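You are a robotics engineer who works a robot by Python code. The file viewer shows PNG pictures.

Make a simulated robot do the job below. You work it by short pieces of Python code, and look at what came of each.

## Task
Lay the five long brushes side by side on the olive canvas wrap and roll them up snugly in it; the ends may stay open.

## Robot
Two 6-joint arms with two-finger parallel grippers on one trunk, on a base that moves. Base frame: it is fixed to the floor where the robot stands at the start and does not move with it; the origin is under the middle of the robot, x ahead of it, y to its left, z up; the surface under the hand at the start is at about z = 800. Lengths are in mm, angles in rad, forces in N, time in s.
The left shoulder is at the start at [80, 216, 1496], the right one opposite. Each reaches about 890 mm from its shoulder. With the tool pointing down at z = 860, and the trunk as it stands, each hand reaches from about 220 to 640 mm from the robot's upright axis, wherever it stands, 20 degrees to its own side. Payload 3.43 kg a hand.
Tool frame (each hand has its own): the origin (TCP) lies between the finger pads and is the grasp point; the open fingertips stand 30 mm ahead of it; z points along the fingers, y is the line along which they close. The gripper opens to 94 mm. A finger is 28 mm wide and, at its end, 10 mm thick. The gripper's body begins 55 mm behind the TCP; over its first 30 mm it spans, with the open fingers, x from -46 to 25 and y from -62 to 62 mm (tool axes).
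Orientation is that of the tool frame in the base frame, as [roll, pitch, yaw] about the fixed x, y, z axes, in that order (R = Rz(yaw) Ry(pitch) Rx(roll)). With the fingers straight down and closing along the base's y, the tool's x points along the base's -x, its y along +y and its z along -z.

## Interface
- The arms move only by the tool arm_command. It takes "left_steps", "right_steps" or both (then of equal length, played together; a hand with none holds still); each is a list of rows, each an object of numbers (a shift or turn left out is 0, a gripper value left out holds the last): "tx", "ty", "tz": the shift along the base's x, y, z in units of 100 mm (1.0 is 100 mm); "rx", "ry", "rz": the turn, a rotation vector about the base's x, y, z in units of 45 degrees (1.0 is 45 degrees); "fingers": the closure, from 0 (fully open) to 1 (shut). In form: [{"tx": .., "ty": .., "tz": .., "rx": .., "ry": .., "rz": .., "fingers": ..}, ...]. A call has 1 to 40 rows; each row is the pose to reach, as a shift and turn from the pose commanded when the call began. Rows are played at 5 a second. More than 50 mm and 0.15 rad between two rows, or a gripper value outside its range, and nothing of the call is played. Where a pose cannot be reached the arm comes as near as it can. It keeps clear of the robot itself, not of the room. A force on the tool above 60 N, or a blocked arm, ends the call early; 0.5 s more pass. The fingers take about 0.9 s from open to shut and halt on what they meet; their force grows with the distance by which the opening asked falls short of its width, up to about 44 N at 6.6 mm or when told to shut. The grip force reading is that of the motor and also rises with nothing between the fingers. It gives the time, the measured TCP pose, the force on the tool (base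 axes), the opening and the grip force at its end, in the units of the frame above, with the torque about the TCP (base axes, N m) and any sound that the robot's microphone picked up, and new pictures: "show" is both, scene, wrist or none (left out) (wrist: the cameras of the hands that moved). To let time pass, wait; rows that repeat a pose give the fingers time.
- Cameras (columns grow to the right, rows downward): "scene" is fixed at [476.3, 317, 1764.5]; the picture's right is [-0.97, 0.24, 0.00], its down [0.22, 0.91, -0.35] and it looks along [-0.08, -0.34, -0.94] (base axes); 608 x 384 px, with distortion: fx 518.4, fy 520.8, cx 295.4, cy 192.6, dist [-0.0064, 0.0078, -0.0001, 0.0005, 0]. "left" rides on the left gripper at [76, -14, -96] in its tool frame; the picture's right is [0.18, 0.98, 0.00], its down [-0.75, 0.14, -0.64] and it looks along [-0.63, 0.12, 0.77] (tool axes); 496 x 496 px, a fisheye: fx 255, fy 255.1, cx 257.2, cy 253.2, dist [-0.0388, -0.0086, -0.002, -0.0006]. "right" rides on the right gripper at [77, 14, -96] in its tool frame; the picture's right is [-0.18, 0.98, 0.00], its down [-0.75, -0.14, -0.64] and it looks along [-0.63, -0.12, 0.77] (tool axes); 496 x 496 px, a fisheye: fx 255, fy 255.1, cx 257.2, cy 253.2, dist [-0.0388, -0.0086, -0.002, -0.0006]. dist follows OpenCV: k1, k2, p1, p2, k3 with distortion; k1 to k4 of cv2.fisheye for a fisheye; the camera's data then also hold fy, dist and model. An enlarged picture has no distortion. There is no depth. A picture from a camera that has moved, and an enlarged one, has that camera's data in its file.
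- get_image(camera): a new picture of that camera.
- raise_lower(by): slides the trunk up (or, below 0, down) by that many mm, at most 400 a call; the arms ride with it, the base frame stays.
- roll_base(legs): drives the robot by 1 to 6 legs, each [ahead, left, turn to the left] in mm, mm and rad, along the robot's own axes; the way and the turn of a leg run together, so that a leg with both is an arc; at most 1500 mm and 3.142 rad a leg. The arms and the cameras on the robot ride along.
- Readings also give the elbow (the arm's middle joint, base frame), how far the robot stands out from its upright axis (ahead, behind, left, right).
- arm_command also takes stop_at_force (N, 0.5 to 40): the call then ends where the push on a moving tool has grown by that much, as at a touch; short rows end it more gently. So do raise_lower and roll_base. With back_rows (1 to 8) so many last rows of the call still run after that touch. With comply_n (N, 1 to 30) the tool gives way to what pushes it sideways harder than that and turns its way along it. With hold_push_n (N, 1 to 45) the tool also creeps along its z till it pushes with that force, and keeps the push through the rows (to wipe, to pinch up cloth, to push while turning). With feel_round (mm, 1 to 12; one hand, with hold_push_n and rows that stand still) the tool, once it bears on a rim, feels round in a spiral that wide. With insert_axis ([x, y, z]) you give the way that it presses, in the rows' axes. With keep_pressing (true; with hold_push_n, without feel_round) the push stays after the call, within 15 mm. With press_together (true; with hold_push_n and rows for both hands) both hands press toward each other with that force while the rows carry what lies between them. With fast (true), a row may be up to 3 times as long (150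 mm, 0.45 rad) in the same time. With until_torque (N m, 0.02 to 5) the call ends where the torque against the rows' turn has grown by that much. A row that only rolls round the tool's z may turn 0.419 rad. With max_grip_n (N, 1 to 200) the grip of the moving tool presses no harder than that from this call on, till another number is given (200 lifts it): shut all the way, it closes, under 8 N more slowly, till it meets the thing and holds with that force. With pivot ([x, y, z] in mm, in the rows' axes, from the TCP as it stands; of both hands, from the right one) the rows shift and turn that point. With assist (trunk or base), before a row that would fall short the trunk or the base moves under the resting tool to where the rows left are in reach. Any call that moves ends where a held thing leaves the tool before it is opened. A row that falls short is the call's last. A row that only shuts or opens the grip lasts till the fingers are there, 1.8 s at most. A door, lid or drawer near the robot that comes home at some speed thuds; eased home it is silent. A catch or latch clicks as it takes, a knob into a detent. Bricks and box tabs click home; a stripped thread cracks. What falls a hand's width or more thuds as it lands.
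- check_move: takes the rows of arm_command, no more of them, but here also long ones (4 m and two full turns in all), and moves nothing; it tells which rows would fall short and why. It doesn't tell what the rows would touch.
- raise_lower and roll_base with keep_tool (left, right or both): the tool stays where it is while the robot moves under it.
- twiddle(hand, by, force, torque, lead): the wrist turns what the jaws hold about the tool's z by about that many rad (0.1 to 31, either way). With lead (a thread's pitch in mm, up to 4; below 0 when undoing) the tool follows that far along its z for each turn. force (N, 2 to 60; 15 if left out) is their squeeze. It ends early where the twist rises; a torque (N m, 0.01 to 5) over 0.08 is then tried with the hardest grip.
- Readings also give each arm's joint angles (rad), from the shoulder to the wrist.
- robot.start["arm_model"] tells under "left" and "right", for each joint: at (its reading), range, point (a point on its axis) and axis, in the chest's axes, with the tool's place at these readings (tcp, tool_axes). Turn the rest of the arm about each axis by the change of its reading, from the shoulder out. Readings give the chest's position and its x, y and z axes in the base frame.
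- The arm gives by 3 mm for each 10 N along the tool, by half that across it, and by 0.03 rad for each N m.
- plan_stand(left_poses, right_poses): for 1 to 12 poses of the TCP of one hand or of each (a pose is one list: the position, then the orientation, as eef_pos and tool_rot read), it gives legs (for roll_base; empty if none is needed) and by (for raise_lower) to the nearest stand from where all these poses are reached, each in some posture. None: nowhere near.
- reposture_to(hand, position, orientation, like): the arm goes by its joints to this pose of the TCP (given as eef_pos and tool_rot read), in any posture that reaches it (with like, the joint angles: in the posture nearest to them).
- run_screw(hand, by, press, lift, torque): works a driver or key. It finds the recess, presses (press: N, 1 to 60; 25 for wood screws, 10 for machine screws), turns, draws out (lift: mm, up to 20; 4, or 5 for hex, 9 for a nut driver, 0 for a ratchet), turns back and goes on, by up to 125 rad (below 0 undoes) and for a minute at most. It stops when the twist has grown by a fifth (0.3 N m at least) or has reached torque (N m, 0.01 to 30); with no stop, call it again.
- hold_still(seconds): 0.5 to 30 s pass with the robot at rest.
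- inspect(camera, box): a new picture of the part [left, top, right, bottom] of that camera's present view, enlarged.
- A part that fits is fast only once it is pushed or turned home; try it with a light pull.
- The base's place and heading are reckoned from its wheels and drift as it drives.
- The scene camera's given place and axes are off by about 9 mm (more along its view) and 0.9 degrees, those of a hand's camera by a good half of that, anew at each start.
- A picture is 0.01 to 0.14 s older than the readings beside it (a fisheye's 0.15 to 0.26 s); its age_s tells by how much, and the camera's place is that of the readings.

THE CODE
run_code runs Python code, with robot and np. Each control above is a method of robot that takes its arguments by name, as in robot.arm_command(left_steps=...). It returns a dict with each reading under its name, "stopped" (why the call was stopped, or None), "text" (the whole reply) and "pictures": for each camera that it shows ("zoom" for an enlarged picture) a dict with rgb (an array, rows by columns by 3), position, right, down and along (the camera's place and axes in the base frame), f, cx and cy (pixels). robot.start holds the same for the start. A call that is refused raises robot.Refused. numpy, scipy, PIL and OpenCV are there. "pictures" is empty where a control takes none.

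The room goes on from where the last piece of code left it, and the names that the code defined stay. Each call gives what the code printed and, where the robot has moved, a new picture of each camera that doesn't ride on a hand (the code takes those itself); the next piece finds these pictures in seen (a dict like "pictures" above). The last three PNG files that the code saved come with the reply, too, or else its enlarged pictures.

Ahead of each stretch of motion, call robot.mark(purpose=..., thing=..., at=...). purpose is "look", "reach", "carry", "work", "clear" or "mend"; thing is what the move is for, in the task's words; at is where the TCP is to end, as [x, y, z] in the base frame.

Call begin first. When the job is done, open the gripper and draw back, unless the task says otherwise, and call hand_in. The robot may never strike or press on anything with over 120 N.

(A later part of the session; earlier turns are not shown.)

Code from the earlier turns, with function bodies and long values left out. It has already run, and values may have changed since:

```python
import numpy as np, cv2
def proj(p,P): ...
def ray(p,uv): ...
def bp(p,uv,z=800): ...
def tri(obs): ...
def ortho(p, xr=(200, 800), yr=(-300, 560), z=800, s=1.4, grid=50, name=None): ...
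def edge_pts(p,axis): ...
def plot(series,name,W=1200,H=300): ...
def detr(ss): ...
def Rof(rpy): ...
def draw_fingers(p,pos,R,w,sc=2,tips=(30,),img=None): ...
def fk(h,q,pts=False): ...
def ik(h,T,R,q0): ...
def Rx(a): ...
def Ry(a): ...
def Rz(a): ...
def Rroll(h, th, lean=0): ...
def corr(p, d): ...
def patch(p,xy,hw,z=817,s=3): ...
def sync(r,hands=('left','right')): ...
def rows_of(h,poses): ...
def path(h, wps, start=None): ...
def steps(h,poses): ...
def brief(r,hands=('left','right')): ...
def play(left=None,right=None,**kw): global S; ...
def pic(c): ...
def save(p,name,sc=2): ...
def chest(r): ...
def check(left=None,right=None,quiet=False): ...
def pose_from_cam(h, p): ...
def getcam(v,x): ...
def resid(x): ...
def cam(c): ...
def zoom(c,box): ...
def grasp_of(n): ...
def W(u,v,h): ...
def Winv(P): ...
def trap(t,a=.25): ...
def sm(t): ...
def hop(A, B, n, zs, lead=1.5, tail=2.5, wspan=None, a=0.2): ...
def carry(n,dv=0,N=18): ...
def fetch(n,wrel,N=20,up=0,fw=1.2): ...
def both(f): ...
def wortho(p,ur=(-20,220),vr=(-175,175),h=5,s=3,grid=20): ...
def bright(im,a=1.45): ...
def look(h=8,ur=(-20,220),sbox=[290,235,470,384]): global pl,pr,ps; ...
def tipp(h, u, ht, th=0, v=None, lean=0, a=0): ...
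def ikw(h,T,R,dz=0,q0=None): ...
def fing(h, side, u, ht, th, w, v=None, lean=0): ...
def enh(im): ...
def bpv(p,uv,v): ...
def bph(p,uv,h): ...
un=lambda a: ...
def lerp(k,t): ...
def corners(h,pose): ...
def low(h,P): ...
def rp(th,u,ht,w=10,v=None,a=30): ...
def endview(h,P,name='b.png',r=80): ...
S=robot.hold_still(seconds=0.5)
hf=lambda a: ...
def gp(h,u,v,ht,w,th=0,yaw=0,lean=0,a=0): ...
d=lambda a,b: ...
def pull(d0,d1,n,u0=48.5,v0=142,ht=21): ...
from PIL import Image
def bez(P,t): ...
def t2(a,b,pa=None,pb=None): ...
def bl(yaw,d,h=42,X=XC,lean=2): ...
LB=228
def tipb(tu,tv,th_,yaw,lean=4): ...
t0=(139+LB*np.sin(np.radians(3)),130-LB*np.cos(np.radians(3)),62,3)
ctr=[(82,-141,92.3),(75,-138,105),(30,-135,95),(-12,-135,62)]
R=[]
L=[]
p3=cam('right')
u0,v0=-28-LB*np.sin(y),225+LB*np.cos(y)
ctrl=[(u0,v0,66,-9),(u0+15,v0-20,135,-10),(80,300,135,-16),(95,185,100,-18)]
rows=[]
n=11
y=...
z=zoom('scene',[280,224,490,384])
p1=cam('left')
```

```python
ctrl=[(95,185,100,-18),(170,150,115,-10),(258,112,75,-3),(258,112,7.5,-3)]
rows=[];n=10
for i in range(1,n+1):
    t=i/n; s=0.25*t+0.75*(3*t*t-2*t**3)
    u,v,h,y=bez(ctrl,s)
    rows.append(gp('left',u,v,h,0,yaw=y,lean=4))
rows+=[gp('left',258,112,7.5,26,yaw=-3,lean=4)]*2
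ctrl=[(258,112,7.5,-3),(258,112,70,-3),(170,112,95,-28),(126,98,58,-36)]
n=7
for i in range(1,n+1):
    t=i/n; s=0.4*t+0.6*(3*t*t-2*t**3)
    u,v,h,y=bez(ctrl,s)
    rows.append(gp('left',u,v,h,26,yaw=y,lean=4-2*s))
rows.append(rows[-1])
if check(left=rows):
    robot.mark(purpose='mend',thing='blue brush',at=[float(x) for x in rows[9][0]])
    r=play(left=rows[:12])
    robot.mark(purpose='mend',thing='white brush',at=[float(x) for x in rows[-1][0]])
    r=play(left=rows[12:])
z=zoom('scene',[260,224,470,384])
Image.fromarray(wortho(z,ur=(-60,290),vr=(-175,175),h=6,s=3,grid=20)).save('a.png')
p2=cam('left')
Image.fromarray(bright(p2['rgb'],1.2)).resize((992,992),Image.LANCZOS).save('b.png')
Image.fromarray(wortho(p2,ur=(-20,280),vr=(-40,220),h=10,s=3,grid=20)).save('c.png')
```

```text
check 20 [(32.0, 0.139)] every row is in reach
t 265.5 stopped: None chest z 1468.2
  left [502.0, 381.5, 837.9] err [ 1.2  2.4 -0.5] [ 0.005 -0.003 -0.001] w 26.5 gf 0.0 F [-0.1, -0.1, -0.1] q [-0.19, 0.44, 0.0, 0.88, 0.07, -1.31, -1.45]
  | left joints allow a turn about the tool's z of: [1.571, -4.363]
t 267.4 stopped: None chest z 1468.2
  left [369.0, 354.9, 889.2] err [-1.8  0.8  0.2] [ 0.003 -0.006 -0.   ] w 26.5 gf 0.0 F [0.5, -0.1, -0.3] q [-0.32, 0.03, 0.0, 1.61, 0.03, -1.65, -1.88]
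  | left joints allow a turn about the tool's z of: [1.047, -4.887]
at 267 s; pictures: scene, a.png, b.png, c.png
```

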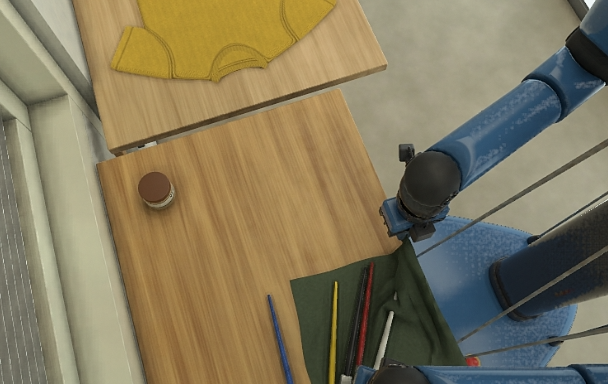

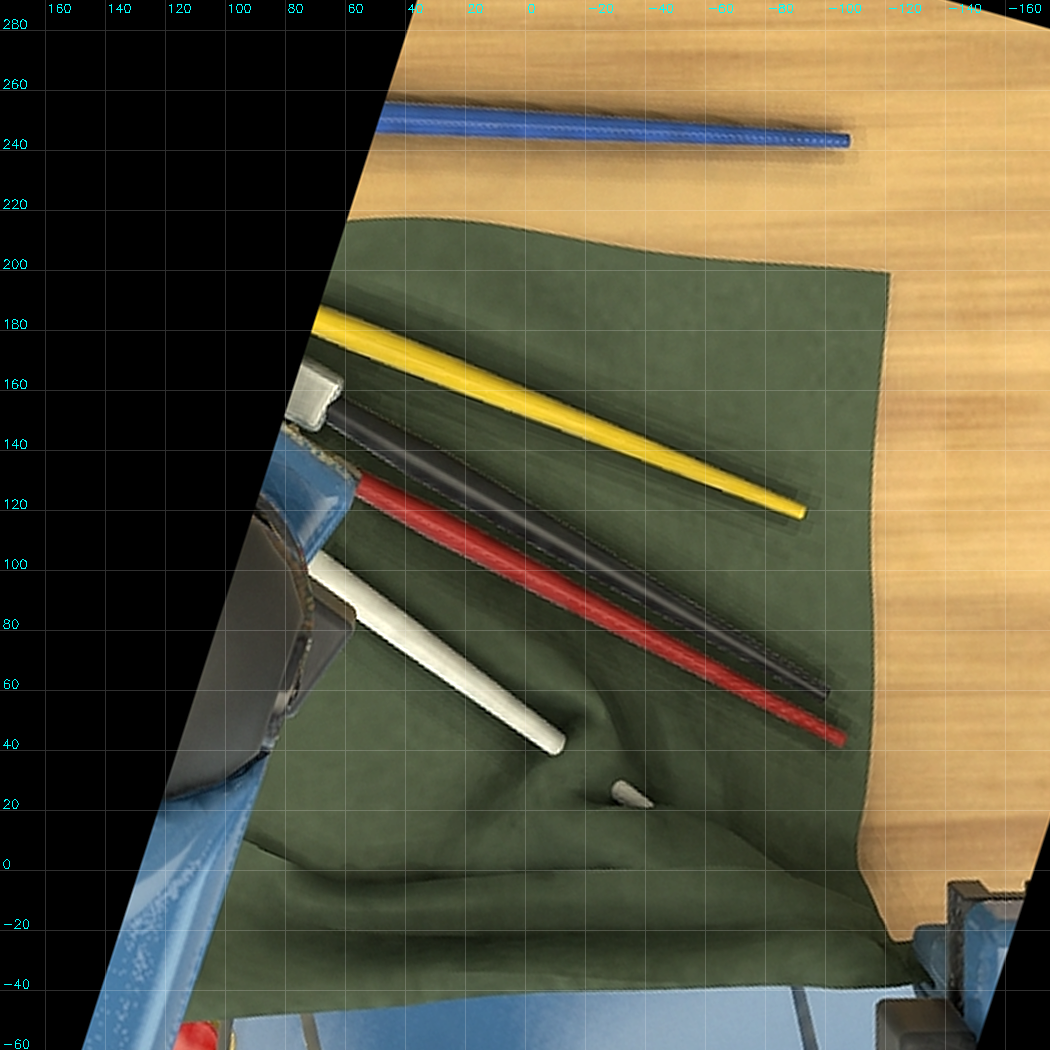

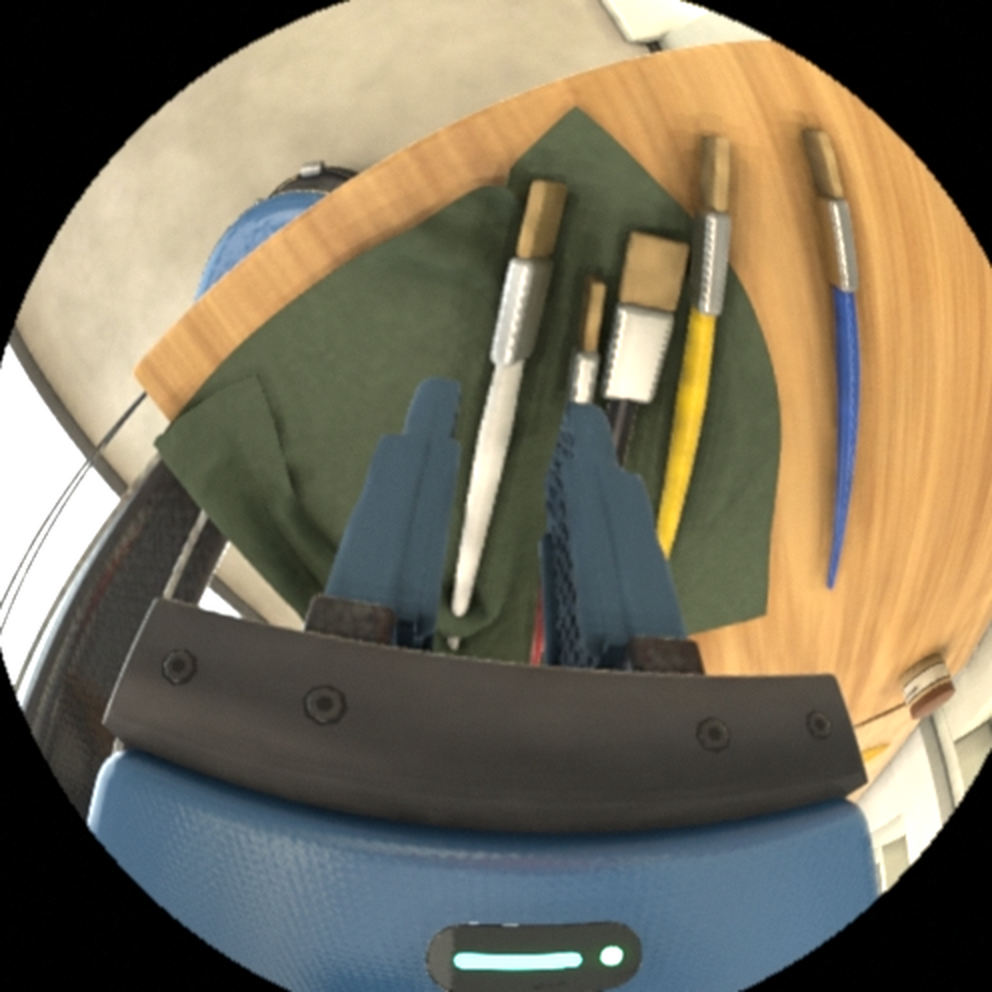

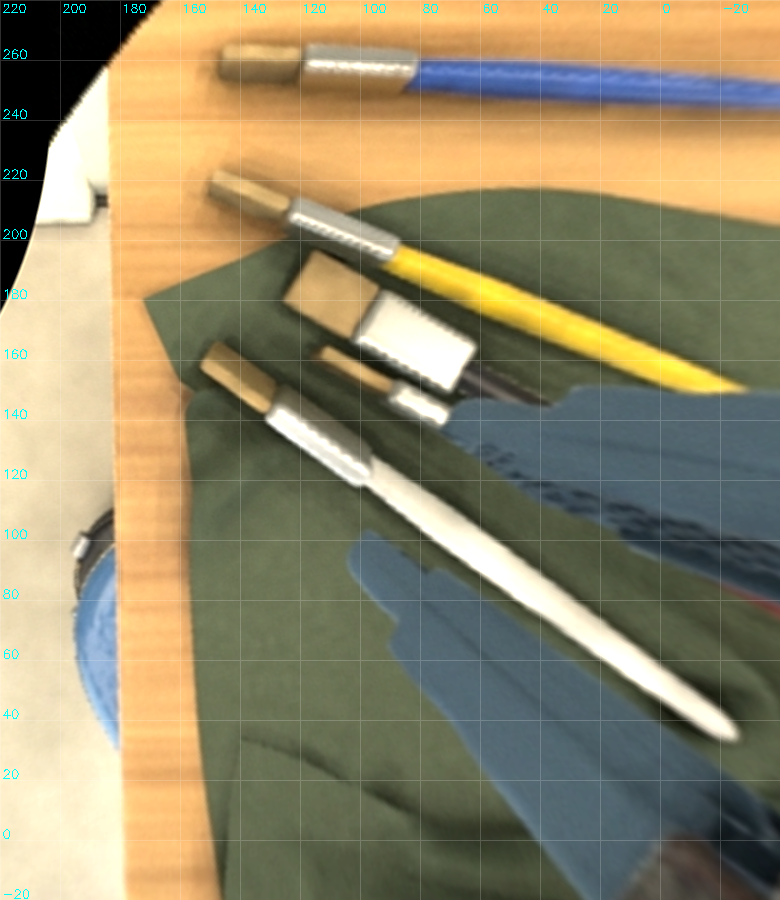

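```python
YW=-35.6; dw=np.array([-np.sin(np.radians(YW)),np.cos(np.radians(YW))])
def wp(d,h,w,yaw=YW,lean=0): return gp('left',93+d*dw[0],55+d*dw[1],h,w,yaw=yaw,lean=lean)
L=[wp(32,48,26,lean=1.5),wp(12,34,26,lean=1),wp(2,18,26),wp(0,8,26),wp(0,5.5,26),wp(0,5.5,26),wp(0,5.5,0),wp(0,5.5,0),wp(0,5.5,0)]
R=[]
for s in [0.05,0.2,0.4,0.6,0.8,0.95,1,1,1]:
    R.append(gp('right',-12-24*s,-135-22*s,62-10*s,0,lean=2))
if check(left=L,right=R):
    robot.mark(purpose='mend',thing='white brush',at=[float(x) for x in L[-1][0]])
    r=play(left=L,right=R)
z=zoom('scene',[260,224,470,384])
Image.fromarray(wortho(z,ur=(-60,290),vr=(-175,175),h=6,s=3,grid=20)).save('a.png')
p2=cam('left')
Image.fromarray(bright(p2['rgb'],1.2)).resize((992,992),Image.LANCZOS).save('b.png')
```

```text
check 9 [(24.6, 0.017), (6.8, 0.0)] every row is in reach
t 269.3 stopped: None chest z 1468.2
  left [339.5, 310.3, 837.9] err [-1.1  2.5  1.4] [0.006 0.002 0.002] w 14.9 gf 44.4 F [0.0, 0.4, 0.3] q [-0.48, 0.01, 0.0, 1.47, -0.0, -1.48, -1.7]
  right [227.2, 87.0, 883.9] err [-0.8  1.3  0.9] [ 0.005 -0.002 -0.003] w 1.8 gf 43.9 F [-0.3, 0.6, -0.1] q [-0.25, -0.46, 0.0, 2.02, 0.04, -1.55, -1.32]
  | left joints allow a turn about the tool's z of: [1.222, -4.712]
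  | right joints allow a turn about the tool's z of: [4.189, -1.571]
at 271 s; pictures: scene, a.png, b.png
```

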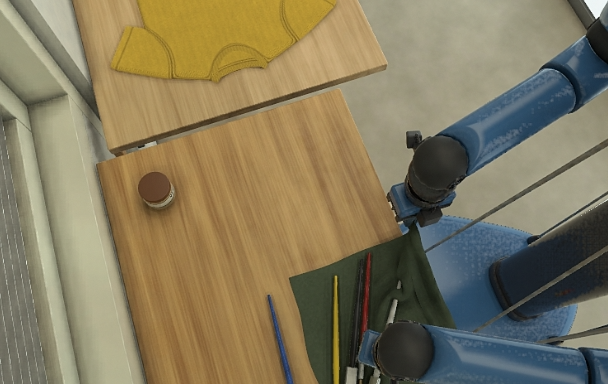

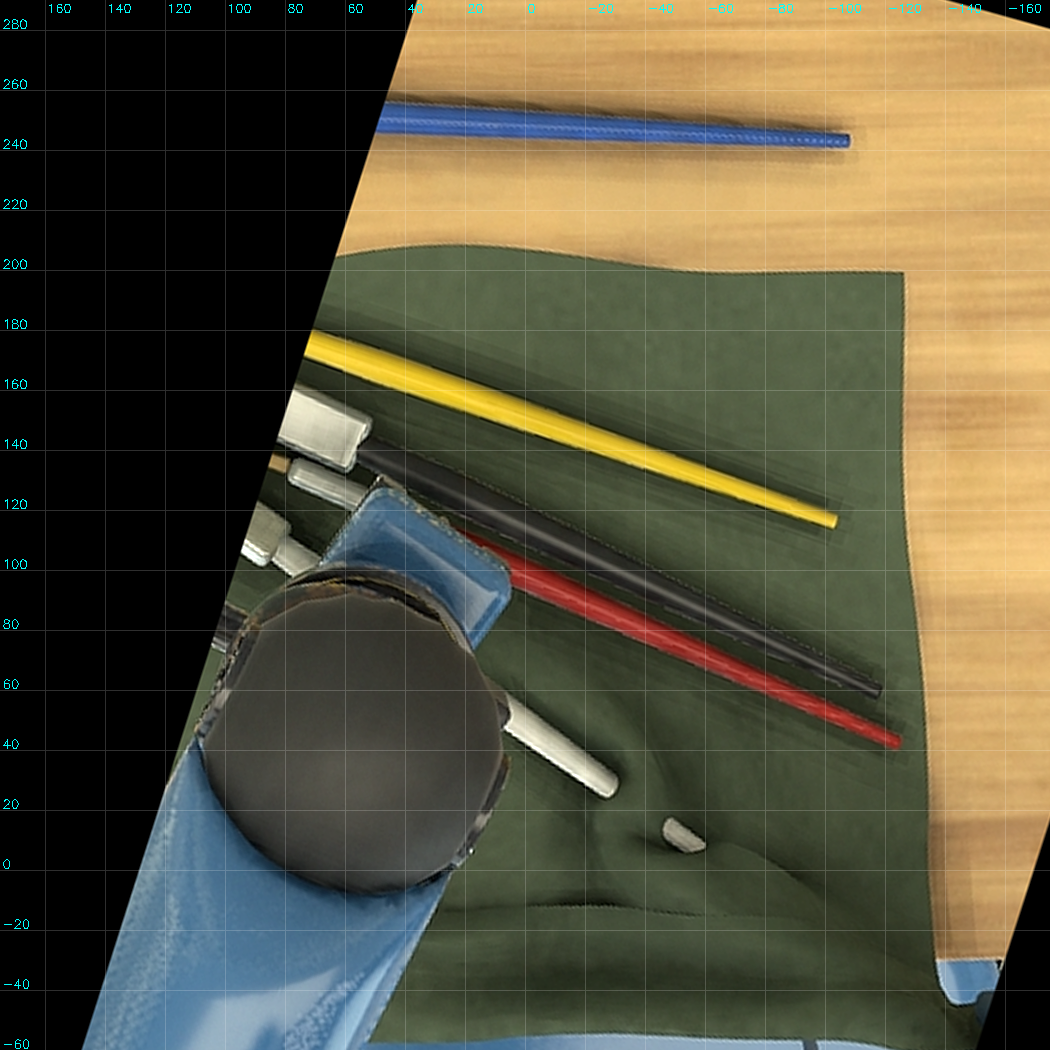

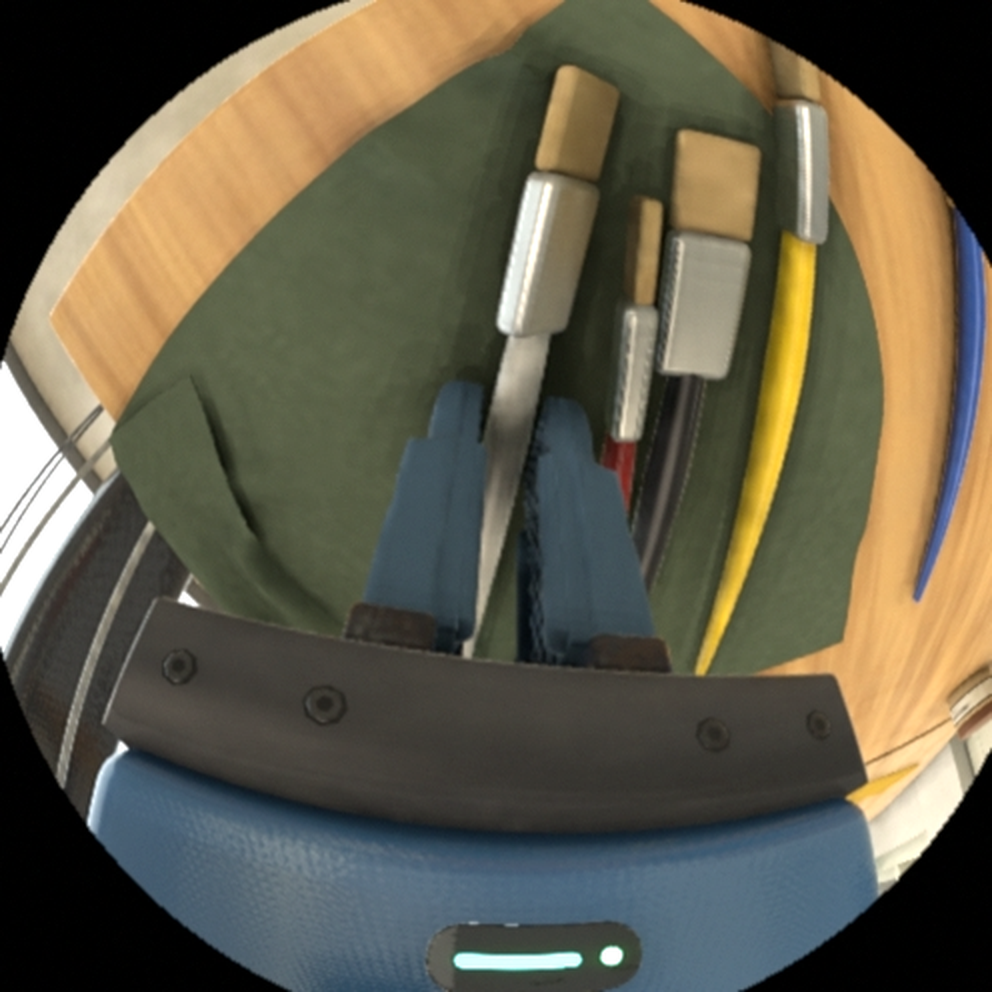

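```python
L=[wp(2,9,0),wp(7,13,0),wp(15,16,0),wp(25,18,0),wp(33,19,0),wp(33,19,0)]
if check(left=L):
    r=play(left=L)
print(S['right_wrist_force'])
if np.linalg.norm(S['left_wrist_force'])<5:
    L=[wp(d,19+(d-33)*0.15,0) for d in [38,48,60,72,84,92,95,95]]
    if check(left=L): r=play(left=L)
    print(S['right_wrist_force'])
z=zoom('scene',[260,224,470,384])
Image.fromarray(wortho(z,ur=(-60,290),vr=(-175,175),h=6,s=3,grid=20)).save('a.png')
p2=cam('left')
Image.fromarray(bright(p2['rgb'],1.2)).resize((992,992),Image.LANCZOS).save('b.png')
```

```text
check 6 [(10.2, 0.0)] every row is in reach
t 273.6 stopped: None chest z 1468.2
  left [357.7, 337.6, 850.4] err [-0.1  1.6  0.4] [-0.003  0.004  0.001] w 14.9 gf 44.1 F [-2.2, -3.6, 0.1] q [-0.39, 0.02, 0.0, 1.5, 0.0, -1.53, -1.8]
  | left joints allow a turn about the tool's z of: [1.222, -4.712]
[1.3, 2.6, -1.6]
check 8 [(12.1, 0.0)] every row is in reach
t 275.5 stopped: None chest z 1468.2
  left [390.0, 391.2, 860.3] err [0.  2.2 1. ] [0.006 0.    0.002] w 14.9 gf 44.4 F [-0.2, 0.4, 0.8] q [-0.23, 0.08, 0.0, 1.47, -0.0, -1.55, -1.96]
  | left joints allow a turn about the tool's z of: [1.047, -4.887]
[0.2, -0.6, -0.1]
at 276 s; pictures: scene, a.png, b.png
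```

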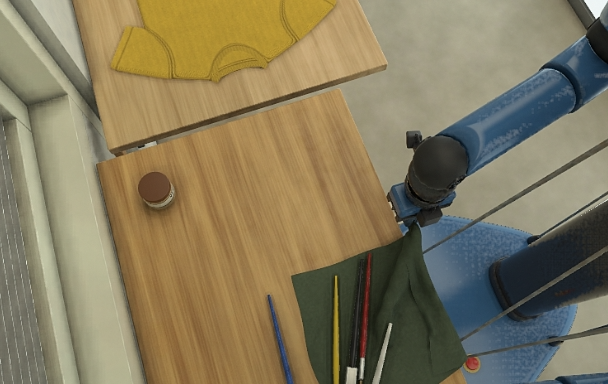

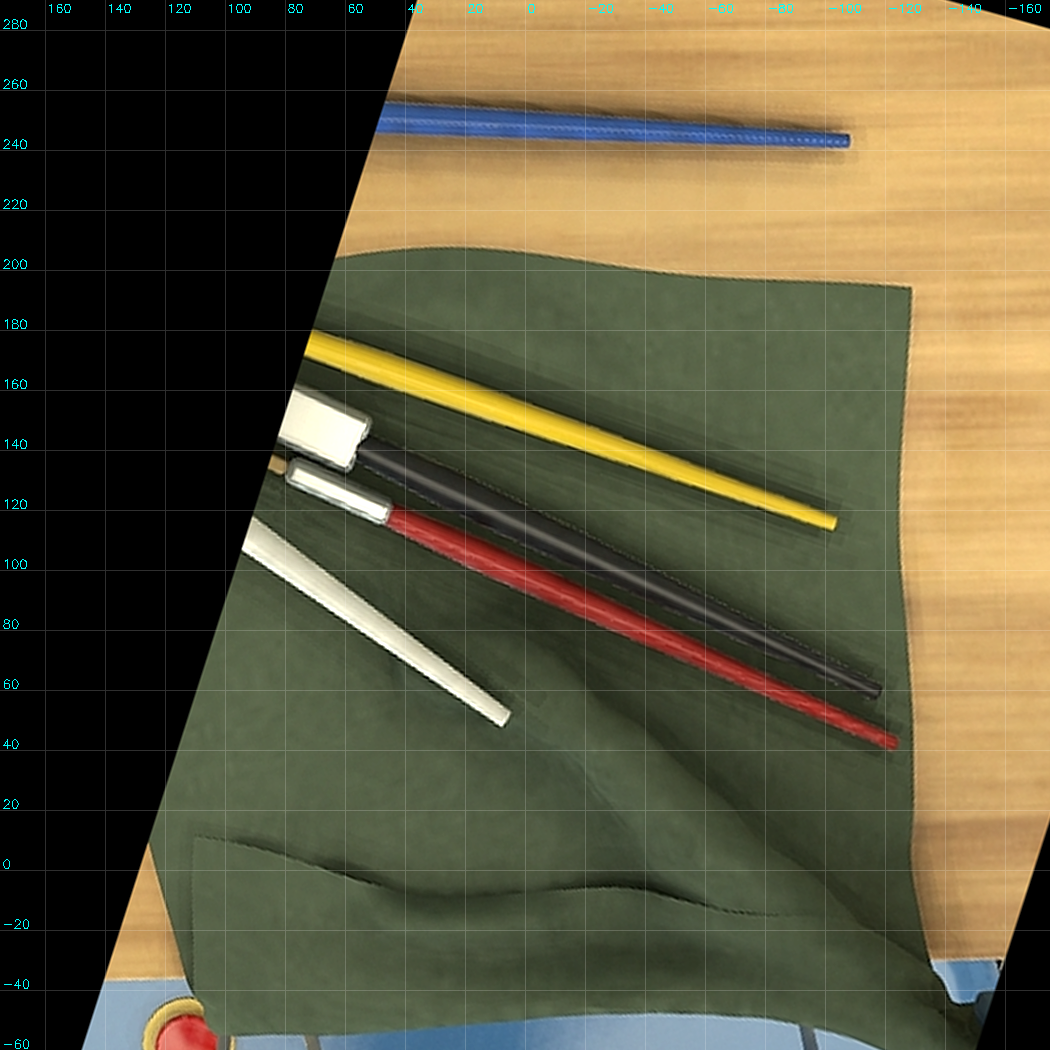

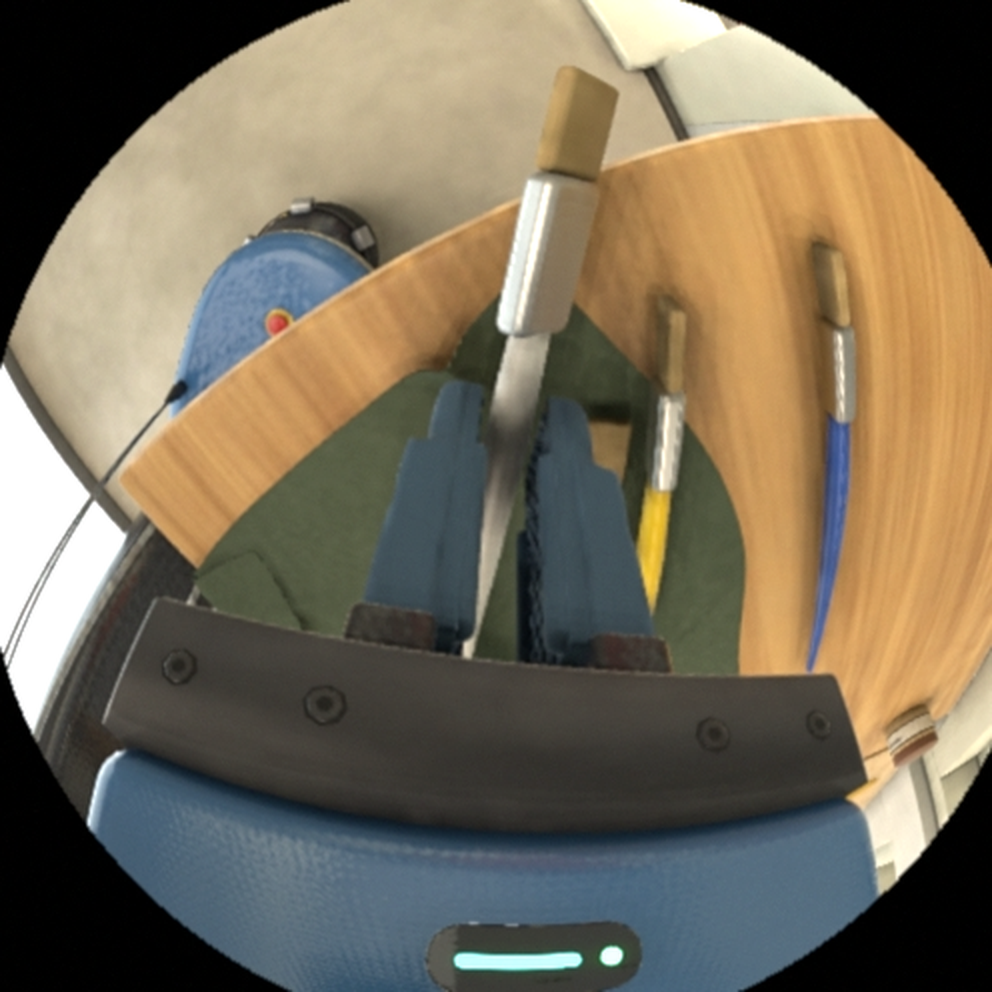

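```python
u0,v0=93+95*dw[0],55+95*dw[1]
ctrl=[(u0,v0,28.3,YW),(u0-5,v0-5,85,YW+3),(60,70,85,-8),(46,50,42,-3)]
L=[];R=[];n=9
for i in range(1,n+1):
    t=i/n; s=0.4*t+0.6*(3*t*t-2*t**3)
    u,v,h,y=bez(ctrl,s)
    L.append(gp('left',u,v,h,0,yaw=y))
    q=min(1,s*1.4)
    R.append(gp('right',-36-22*q,-157+4*q,52-40*q,0,lean=2))
L.append(L[-1]);R.append(R[-1])
if check(left=L,right=R):
    robot.mark(purpose='mend',thing='white brush',at=[float(x) for x in L[-1][0]])
    r=play(left=L,right=R)
z=zoom('scene',[270,214,490,384])
Image.fromarray(wortho(z,ur=(-90,260),vr=(-175,175),h=6,s=3,grid=20)).save('a.png')
p2=cam('left')
Image.fromarray(bright(p2['rgb'],1.2)).resize((992,992),Image.LANCZOS).save('b.png')
p3=cam('right')
Image.fromarray(bright(p3['rgb'],1.2)).resize((992,992),Image.LANCZOS).save('c.png')
```

```text
check 10 [(25.0, 0.107), (9.2, 0.0)] every row is in reach
t 277.8 stopped: None chest z 1468.2
  left [294.3, 299.7, 874.0] err [0.2 0.4 1. ] [0.012 0.001 0.002] w 14.9 gf 43.4 F [-0.3, -0.2, -0.3] q [-0.57, -0.1, 0.0, 1.71, -0.01, -1.61, -1.05]
  right [204.6, 90.8, 844.1] err [-1.1  2.8  1.1] [ 0.006 -0.004 -0.004] w 1.8 gf 43.8 F [0.3, 0.1, -0.7] q [-0.3, -0.49, 0.0, 1.92, 0.04, -1.41, -1.27]
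  | left joints allow a turn about the tool's z of: [1.92, -4.014]
  | right joints allow a turn about the tool's z of: [4.189, -1.745]
at 278 s; pictures: scene, a.png, b.png, c.png
```

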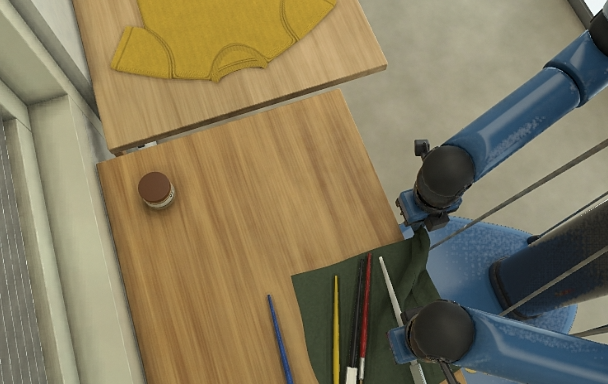

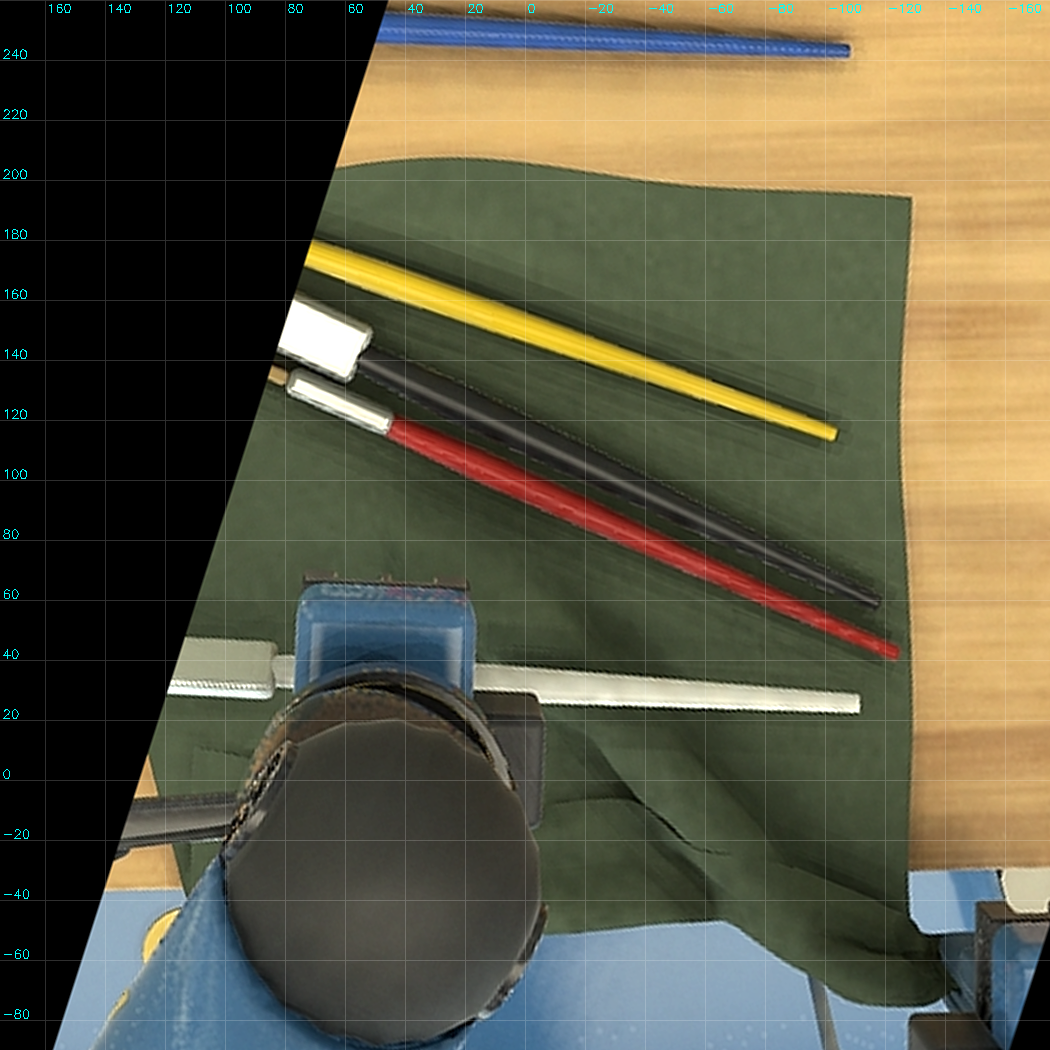

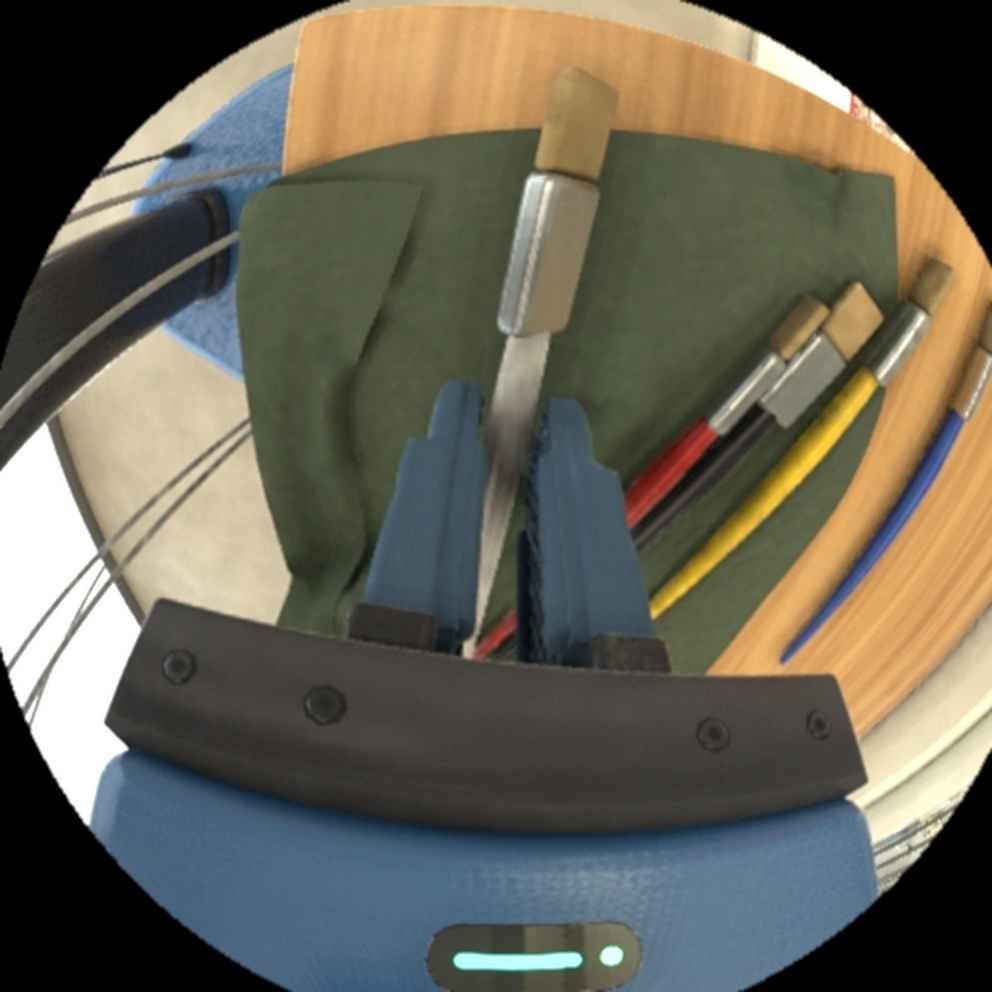

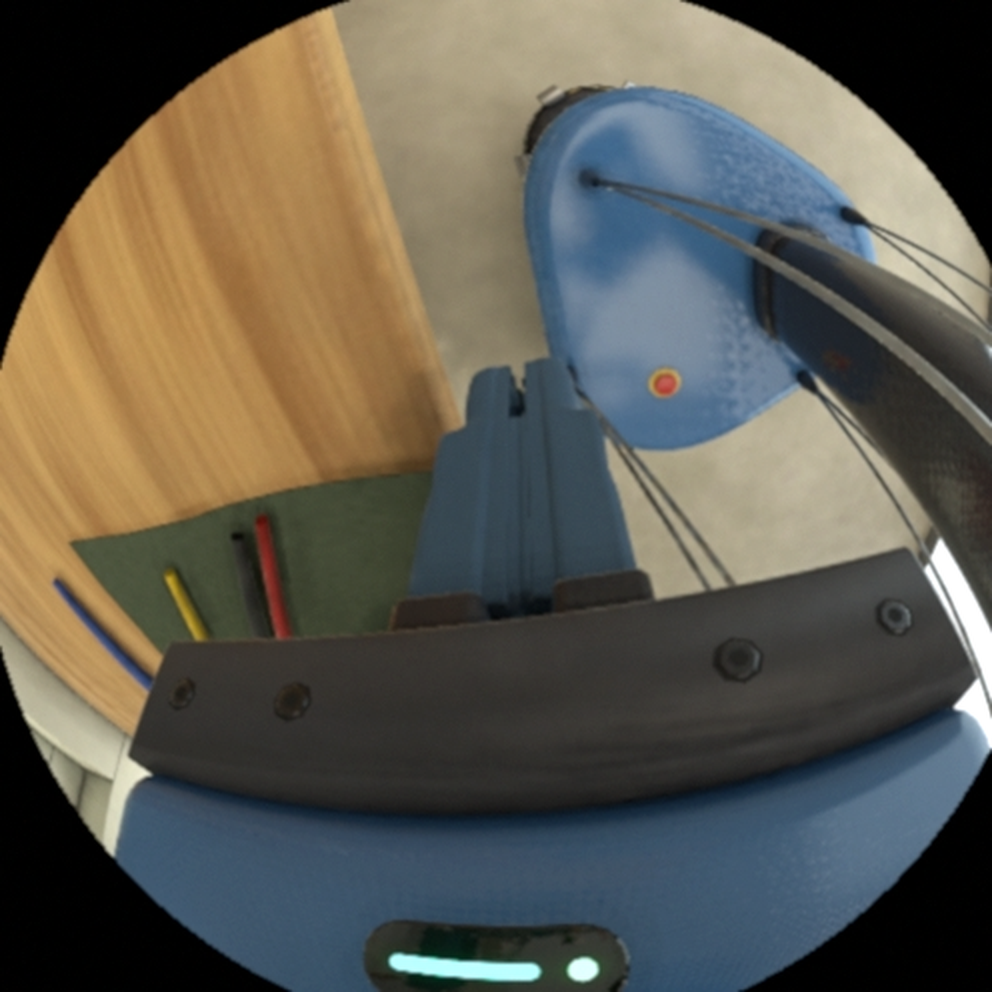

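```python
def curve(h,ctrl,n,a=0.35,w=None):
    # ctrl: (u,v,ht,yaw,lean,th,w)
    out=[]
    for i in range(1,n+1):
        t=i/n; s=a*t+(1-a)*(3*t*t-2*t**3)
        u,v,hh,y,l,th,ww=bez(ctrl,s)
        out.append(gp(h,u,v,hh,ww if w is None else w,th=th,yaw=y,lean=l))
    return out
L=curve('left',[(46,50,42,-3,0,0,0),(60,55,95,-3,0,0,0),(278,52,110,-3,0,0,0),(280,50,6,-3,0,0,0)],11,a=0.25)
L+=[gp('left',280,50,6,28,yaw=-3)]*2
R=[gp('right',-58,-153,12,30,lean=2)]*3
R+=curve('right',[(-58,-153,12,0,2,0,30),(-58,-160,95,0,2,0,40),(20,-120,110,-12,2,0,42),(70,-60,85,-20,2,0,42)],10)
L2=curve('left',[(280,50,6,-3,0,0,28),(280,50,80,-3,0,0,28),(255,120,100,-12,2,0,28),(235,150,95,-16,4,0,28)],7)
R2=curve('right',[(70,-60,85,-20,2,0,42),(95,-20,75,-23,1,0,42),(113,14,60,-24,0,0,42),(113,14,42,-24,0,0,42)],7)
L2.append(L2[-1]);R2.append(R2[-1])
if check(left=L+L2,right=R+R2):
    robot.mark(purpose='mend',thing='white brush',at=[float(x) for x in L[-1][0]])
    r=play(left=L,right=R)
    robot.mark(purpose='mend',thing='red and black brushes',at=[float(x) for x in R2[-1][0]])
    r=play(left=L2,right=R2)
z=zoom('scene',[250,214,490,384])
Image.fromarray(wortho(z,ur=(-60,320),vr=(-175,175),h=6,s=3,grid=20)).save('a.png')
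p2=cam('left')
Image.fromarray(wortho(p2,ur=(0,320),vr=(-60,220),h=8,s=3,grid=20)).save('b.png')
p3=cam('right')
Image.fromarray(bright(p3['rgb'],1.2)).resize((992,992),Image.LANCZOS).save('c.png')
```

```text
check 21 [(42.1, 0.056), (26.9, 0.058)] every row is in reach
t 281.1 stopped: None chest z 1468.2
  left [528.0, 319.0, 837.0] err [0.5 2.1 0. ] [0.008 0.002 0.003] w 28.1 gf 0.1 F [0.1, 0.9, -0.2] q [-0.33, 0.7, 0.0, 0.4, -0.01, -1.11, -1.29]
  right [327.3, 191.9, 916.3] err [1.3 1.5 0.3] [ 0.005 -0.003 -0.   ] w 41.9 gf 0.1 F [-0.3, 0.1, -0.6] q [-0.46, -0.09, 0.0, 1.83, 0.03, -1.71, -0.76]
  | left joints allow a turn about the tool's z of: [1.571, -4.189]
  | right joints allow a turn about the tool's z of: [3.665, -2.269]
t 282.9 stopped: None chest z 1468.2
  left [475.0, 417.6, 925.8] err [-0.5  2.4 -0.1] [ 0.005 -0.006  0.005] w 28.1 gf 0.1 F [-0.4, -0.1, -0.2] q [-0.12, 0.3, 0.0, 1.38, 0.06, -1.68, -1.72]
  right [363.1, 270.8, 875.0] err [-0.5  2.4  2. ] [ 0.004 -0.01   0.001] w 41.9 gf 0.0 F [-0.2, 0.4, -0.8] q [-0.6, 0.13, 0.0, 1.45, -0.0, -1.57, -0.55]
  | left joints allow a turn about the tool's z of: [1.222, -4.712]
  | right joints allow a turn about the tool's z of: [3.491, -2.443]
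at 283 s; pictures: scene, a.png, b.png, c.png
```

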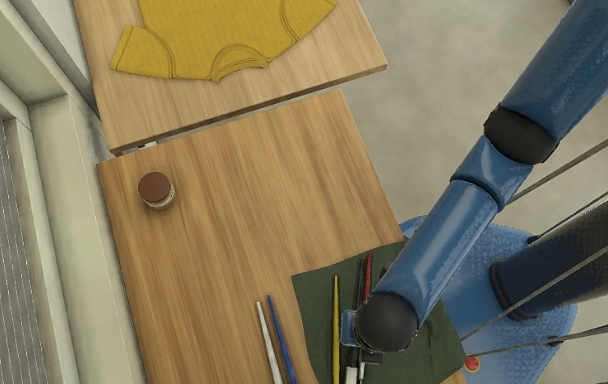

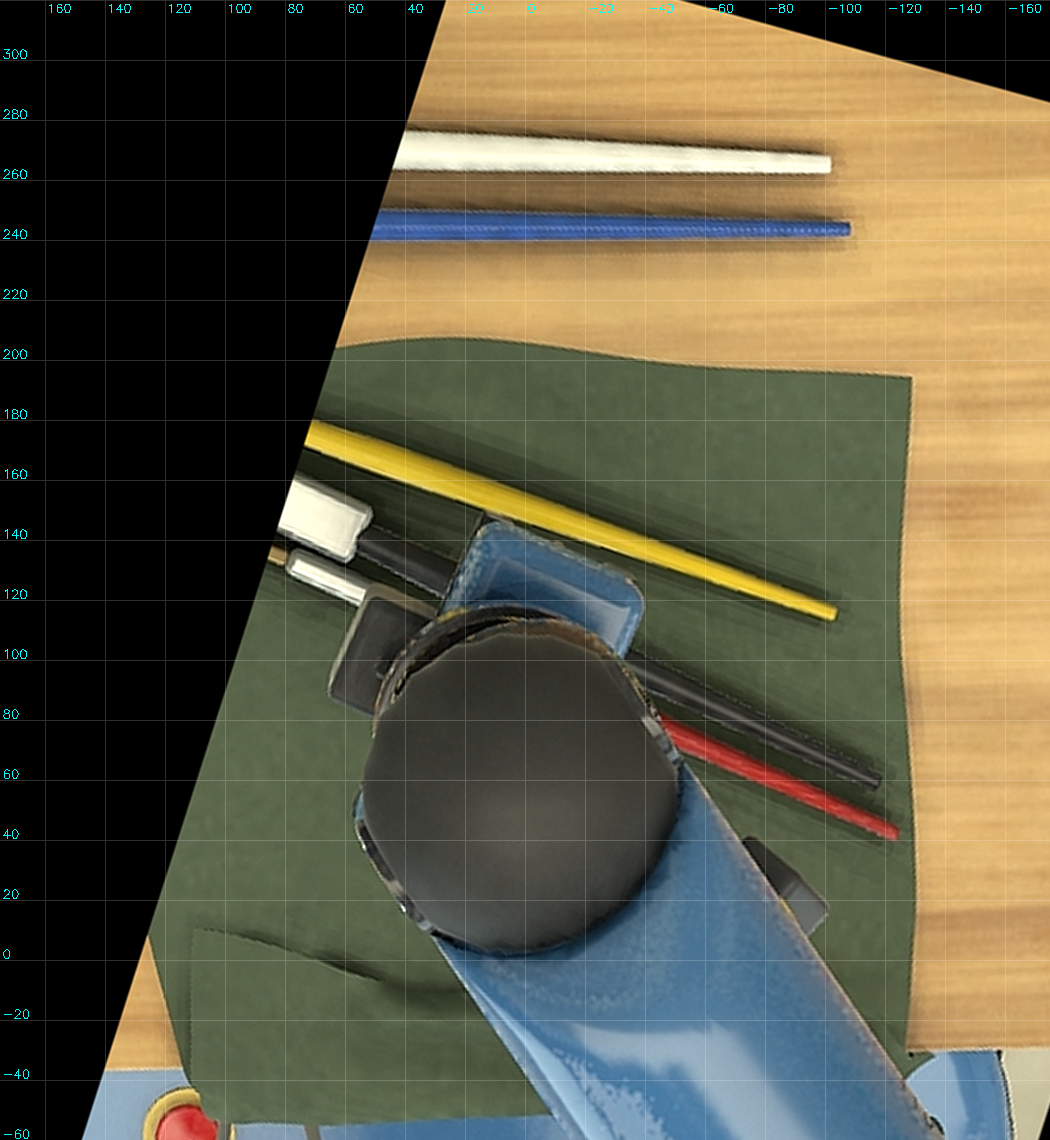

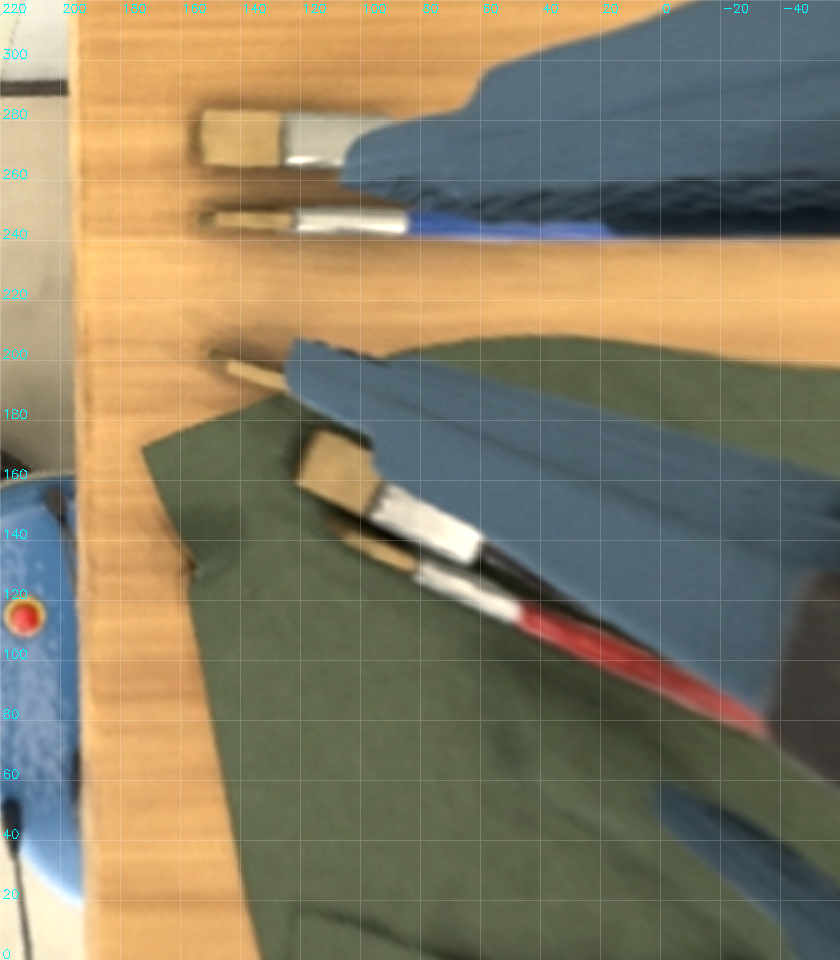

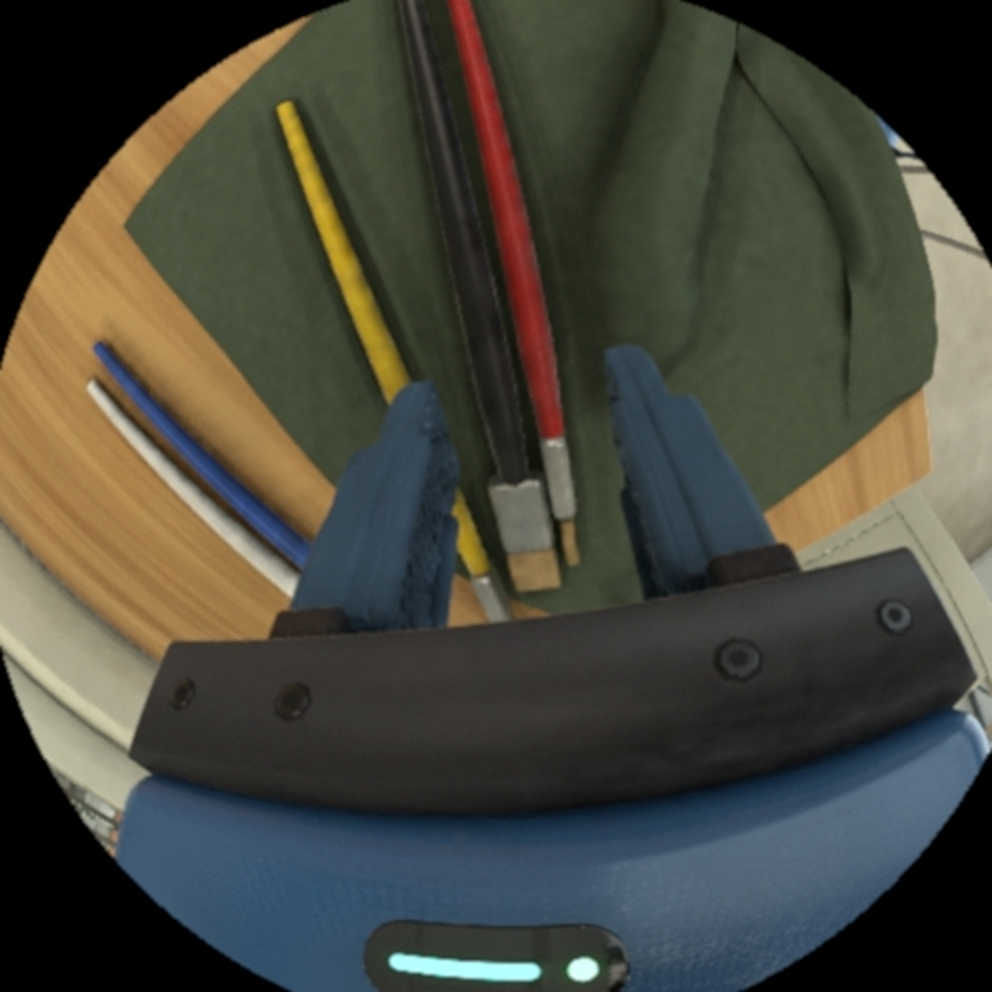

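```python
R=[gp('right',113,13,h,38,yaw=-24) for h in [32,18,8,4.5,4.5]]
R2=[gp('right',113,13,4.5,18,yaw=-24)]*3+[gp('right',113,13,h,18,yaw=-24) for h in [8,20,36,45]]
if check(right=R+R2):
    robot.mark(purpose='mend',thing='red and black brushes',at=[float(x) for x in R[-1][0]])
    r=play(right=R)
    if abs(S['right_wrist_force'][2])<4:
        r=play(right=R2,max_grip_n=18)
p3=cam('right')
Image.fromarray(bright(p3['rgb'],1.2)).resize((992,992),Image.LANCZOS).save('c.png')
p2=cam('left')
Image.fromarray(bright(p2['rgb'],1.2)).resize((992,992),Image.LANCZOS).save('b.png')
```

```text
check 12 [(16.0, 0.0)] every row is in reach
t 284.0 stopped: None chest z 1468.2
  right [364.2, 268.9, 835.2] err [ 0.5  1.5 -0.3] [ 0.002 -0.006  0.002] w 37.9 gf 0.0 F [0.6, -0.5, -0.2] q [-0.59, 0.15, 0.0, 1.3, -0.0, -1.44, -0.56]
  | right joints allow a turn about the tool's z of: [3.491, -2.443]
t 290.7 stopped: None chest z 1468.2
  right [362.3, 271.0, 876.9] err [-1.4  3.6  0.9] [ 0.002 -0.006  0.002] w 24.8 gf 16.8 F [-0.1, 0.0, -0.6] q [-0.6, 0.13, 0.0, 1.46, -0.0, -1.58, -0.55]
  | right joints allow a turn about the tool's z of: [3.491, -2.443]
at 292 s; pictures: scene, c.png, b.png
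```

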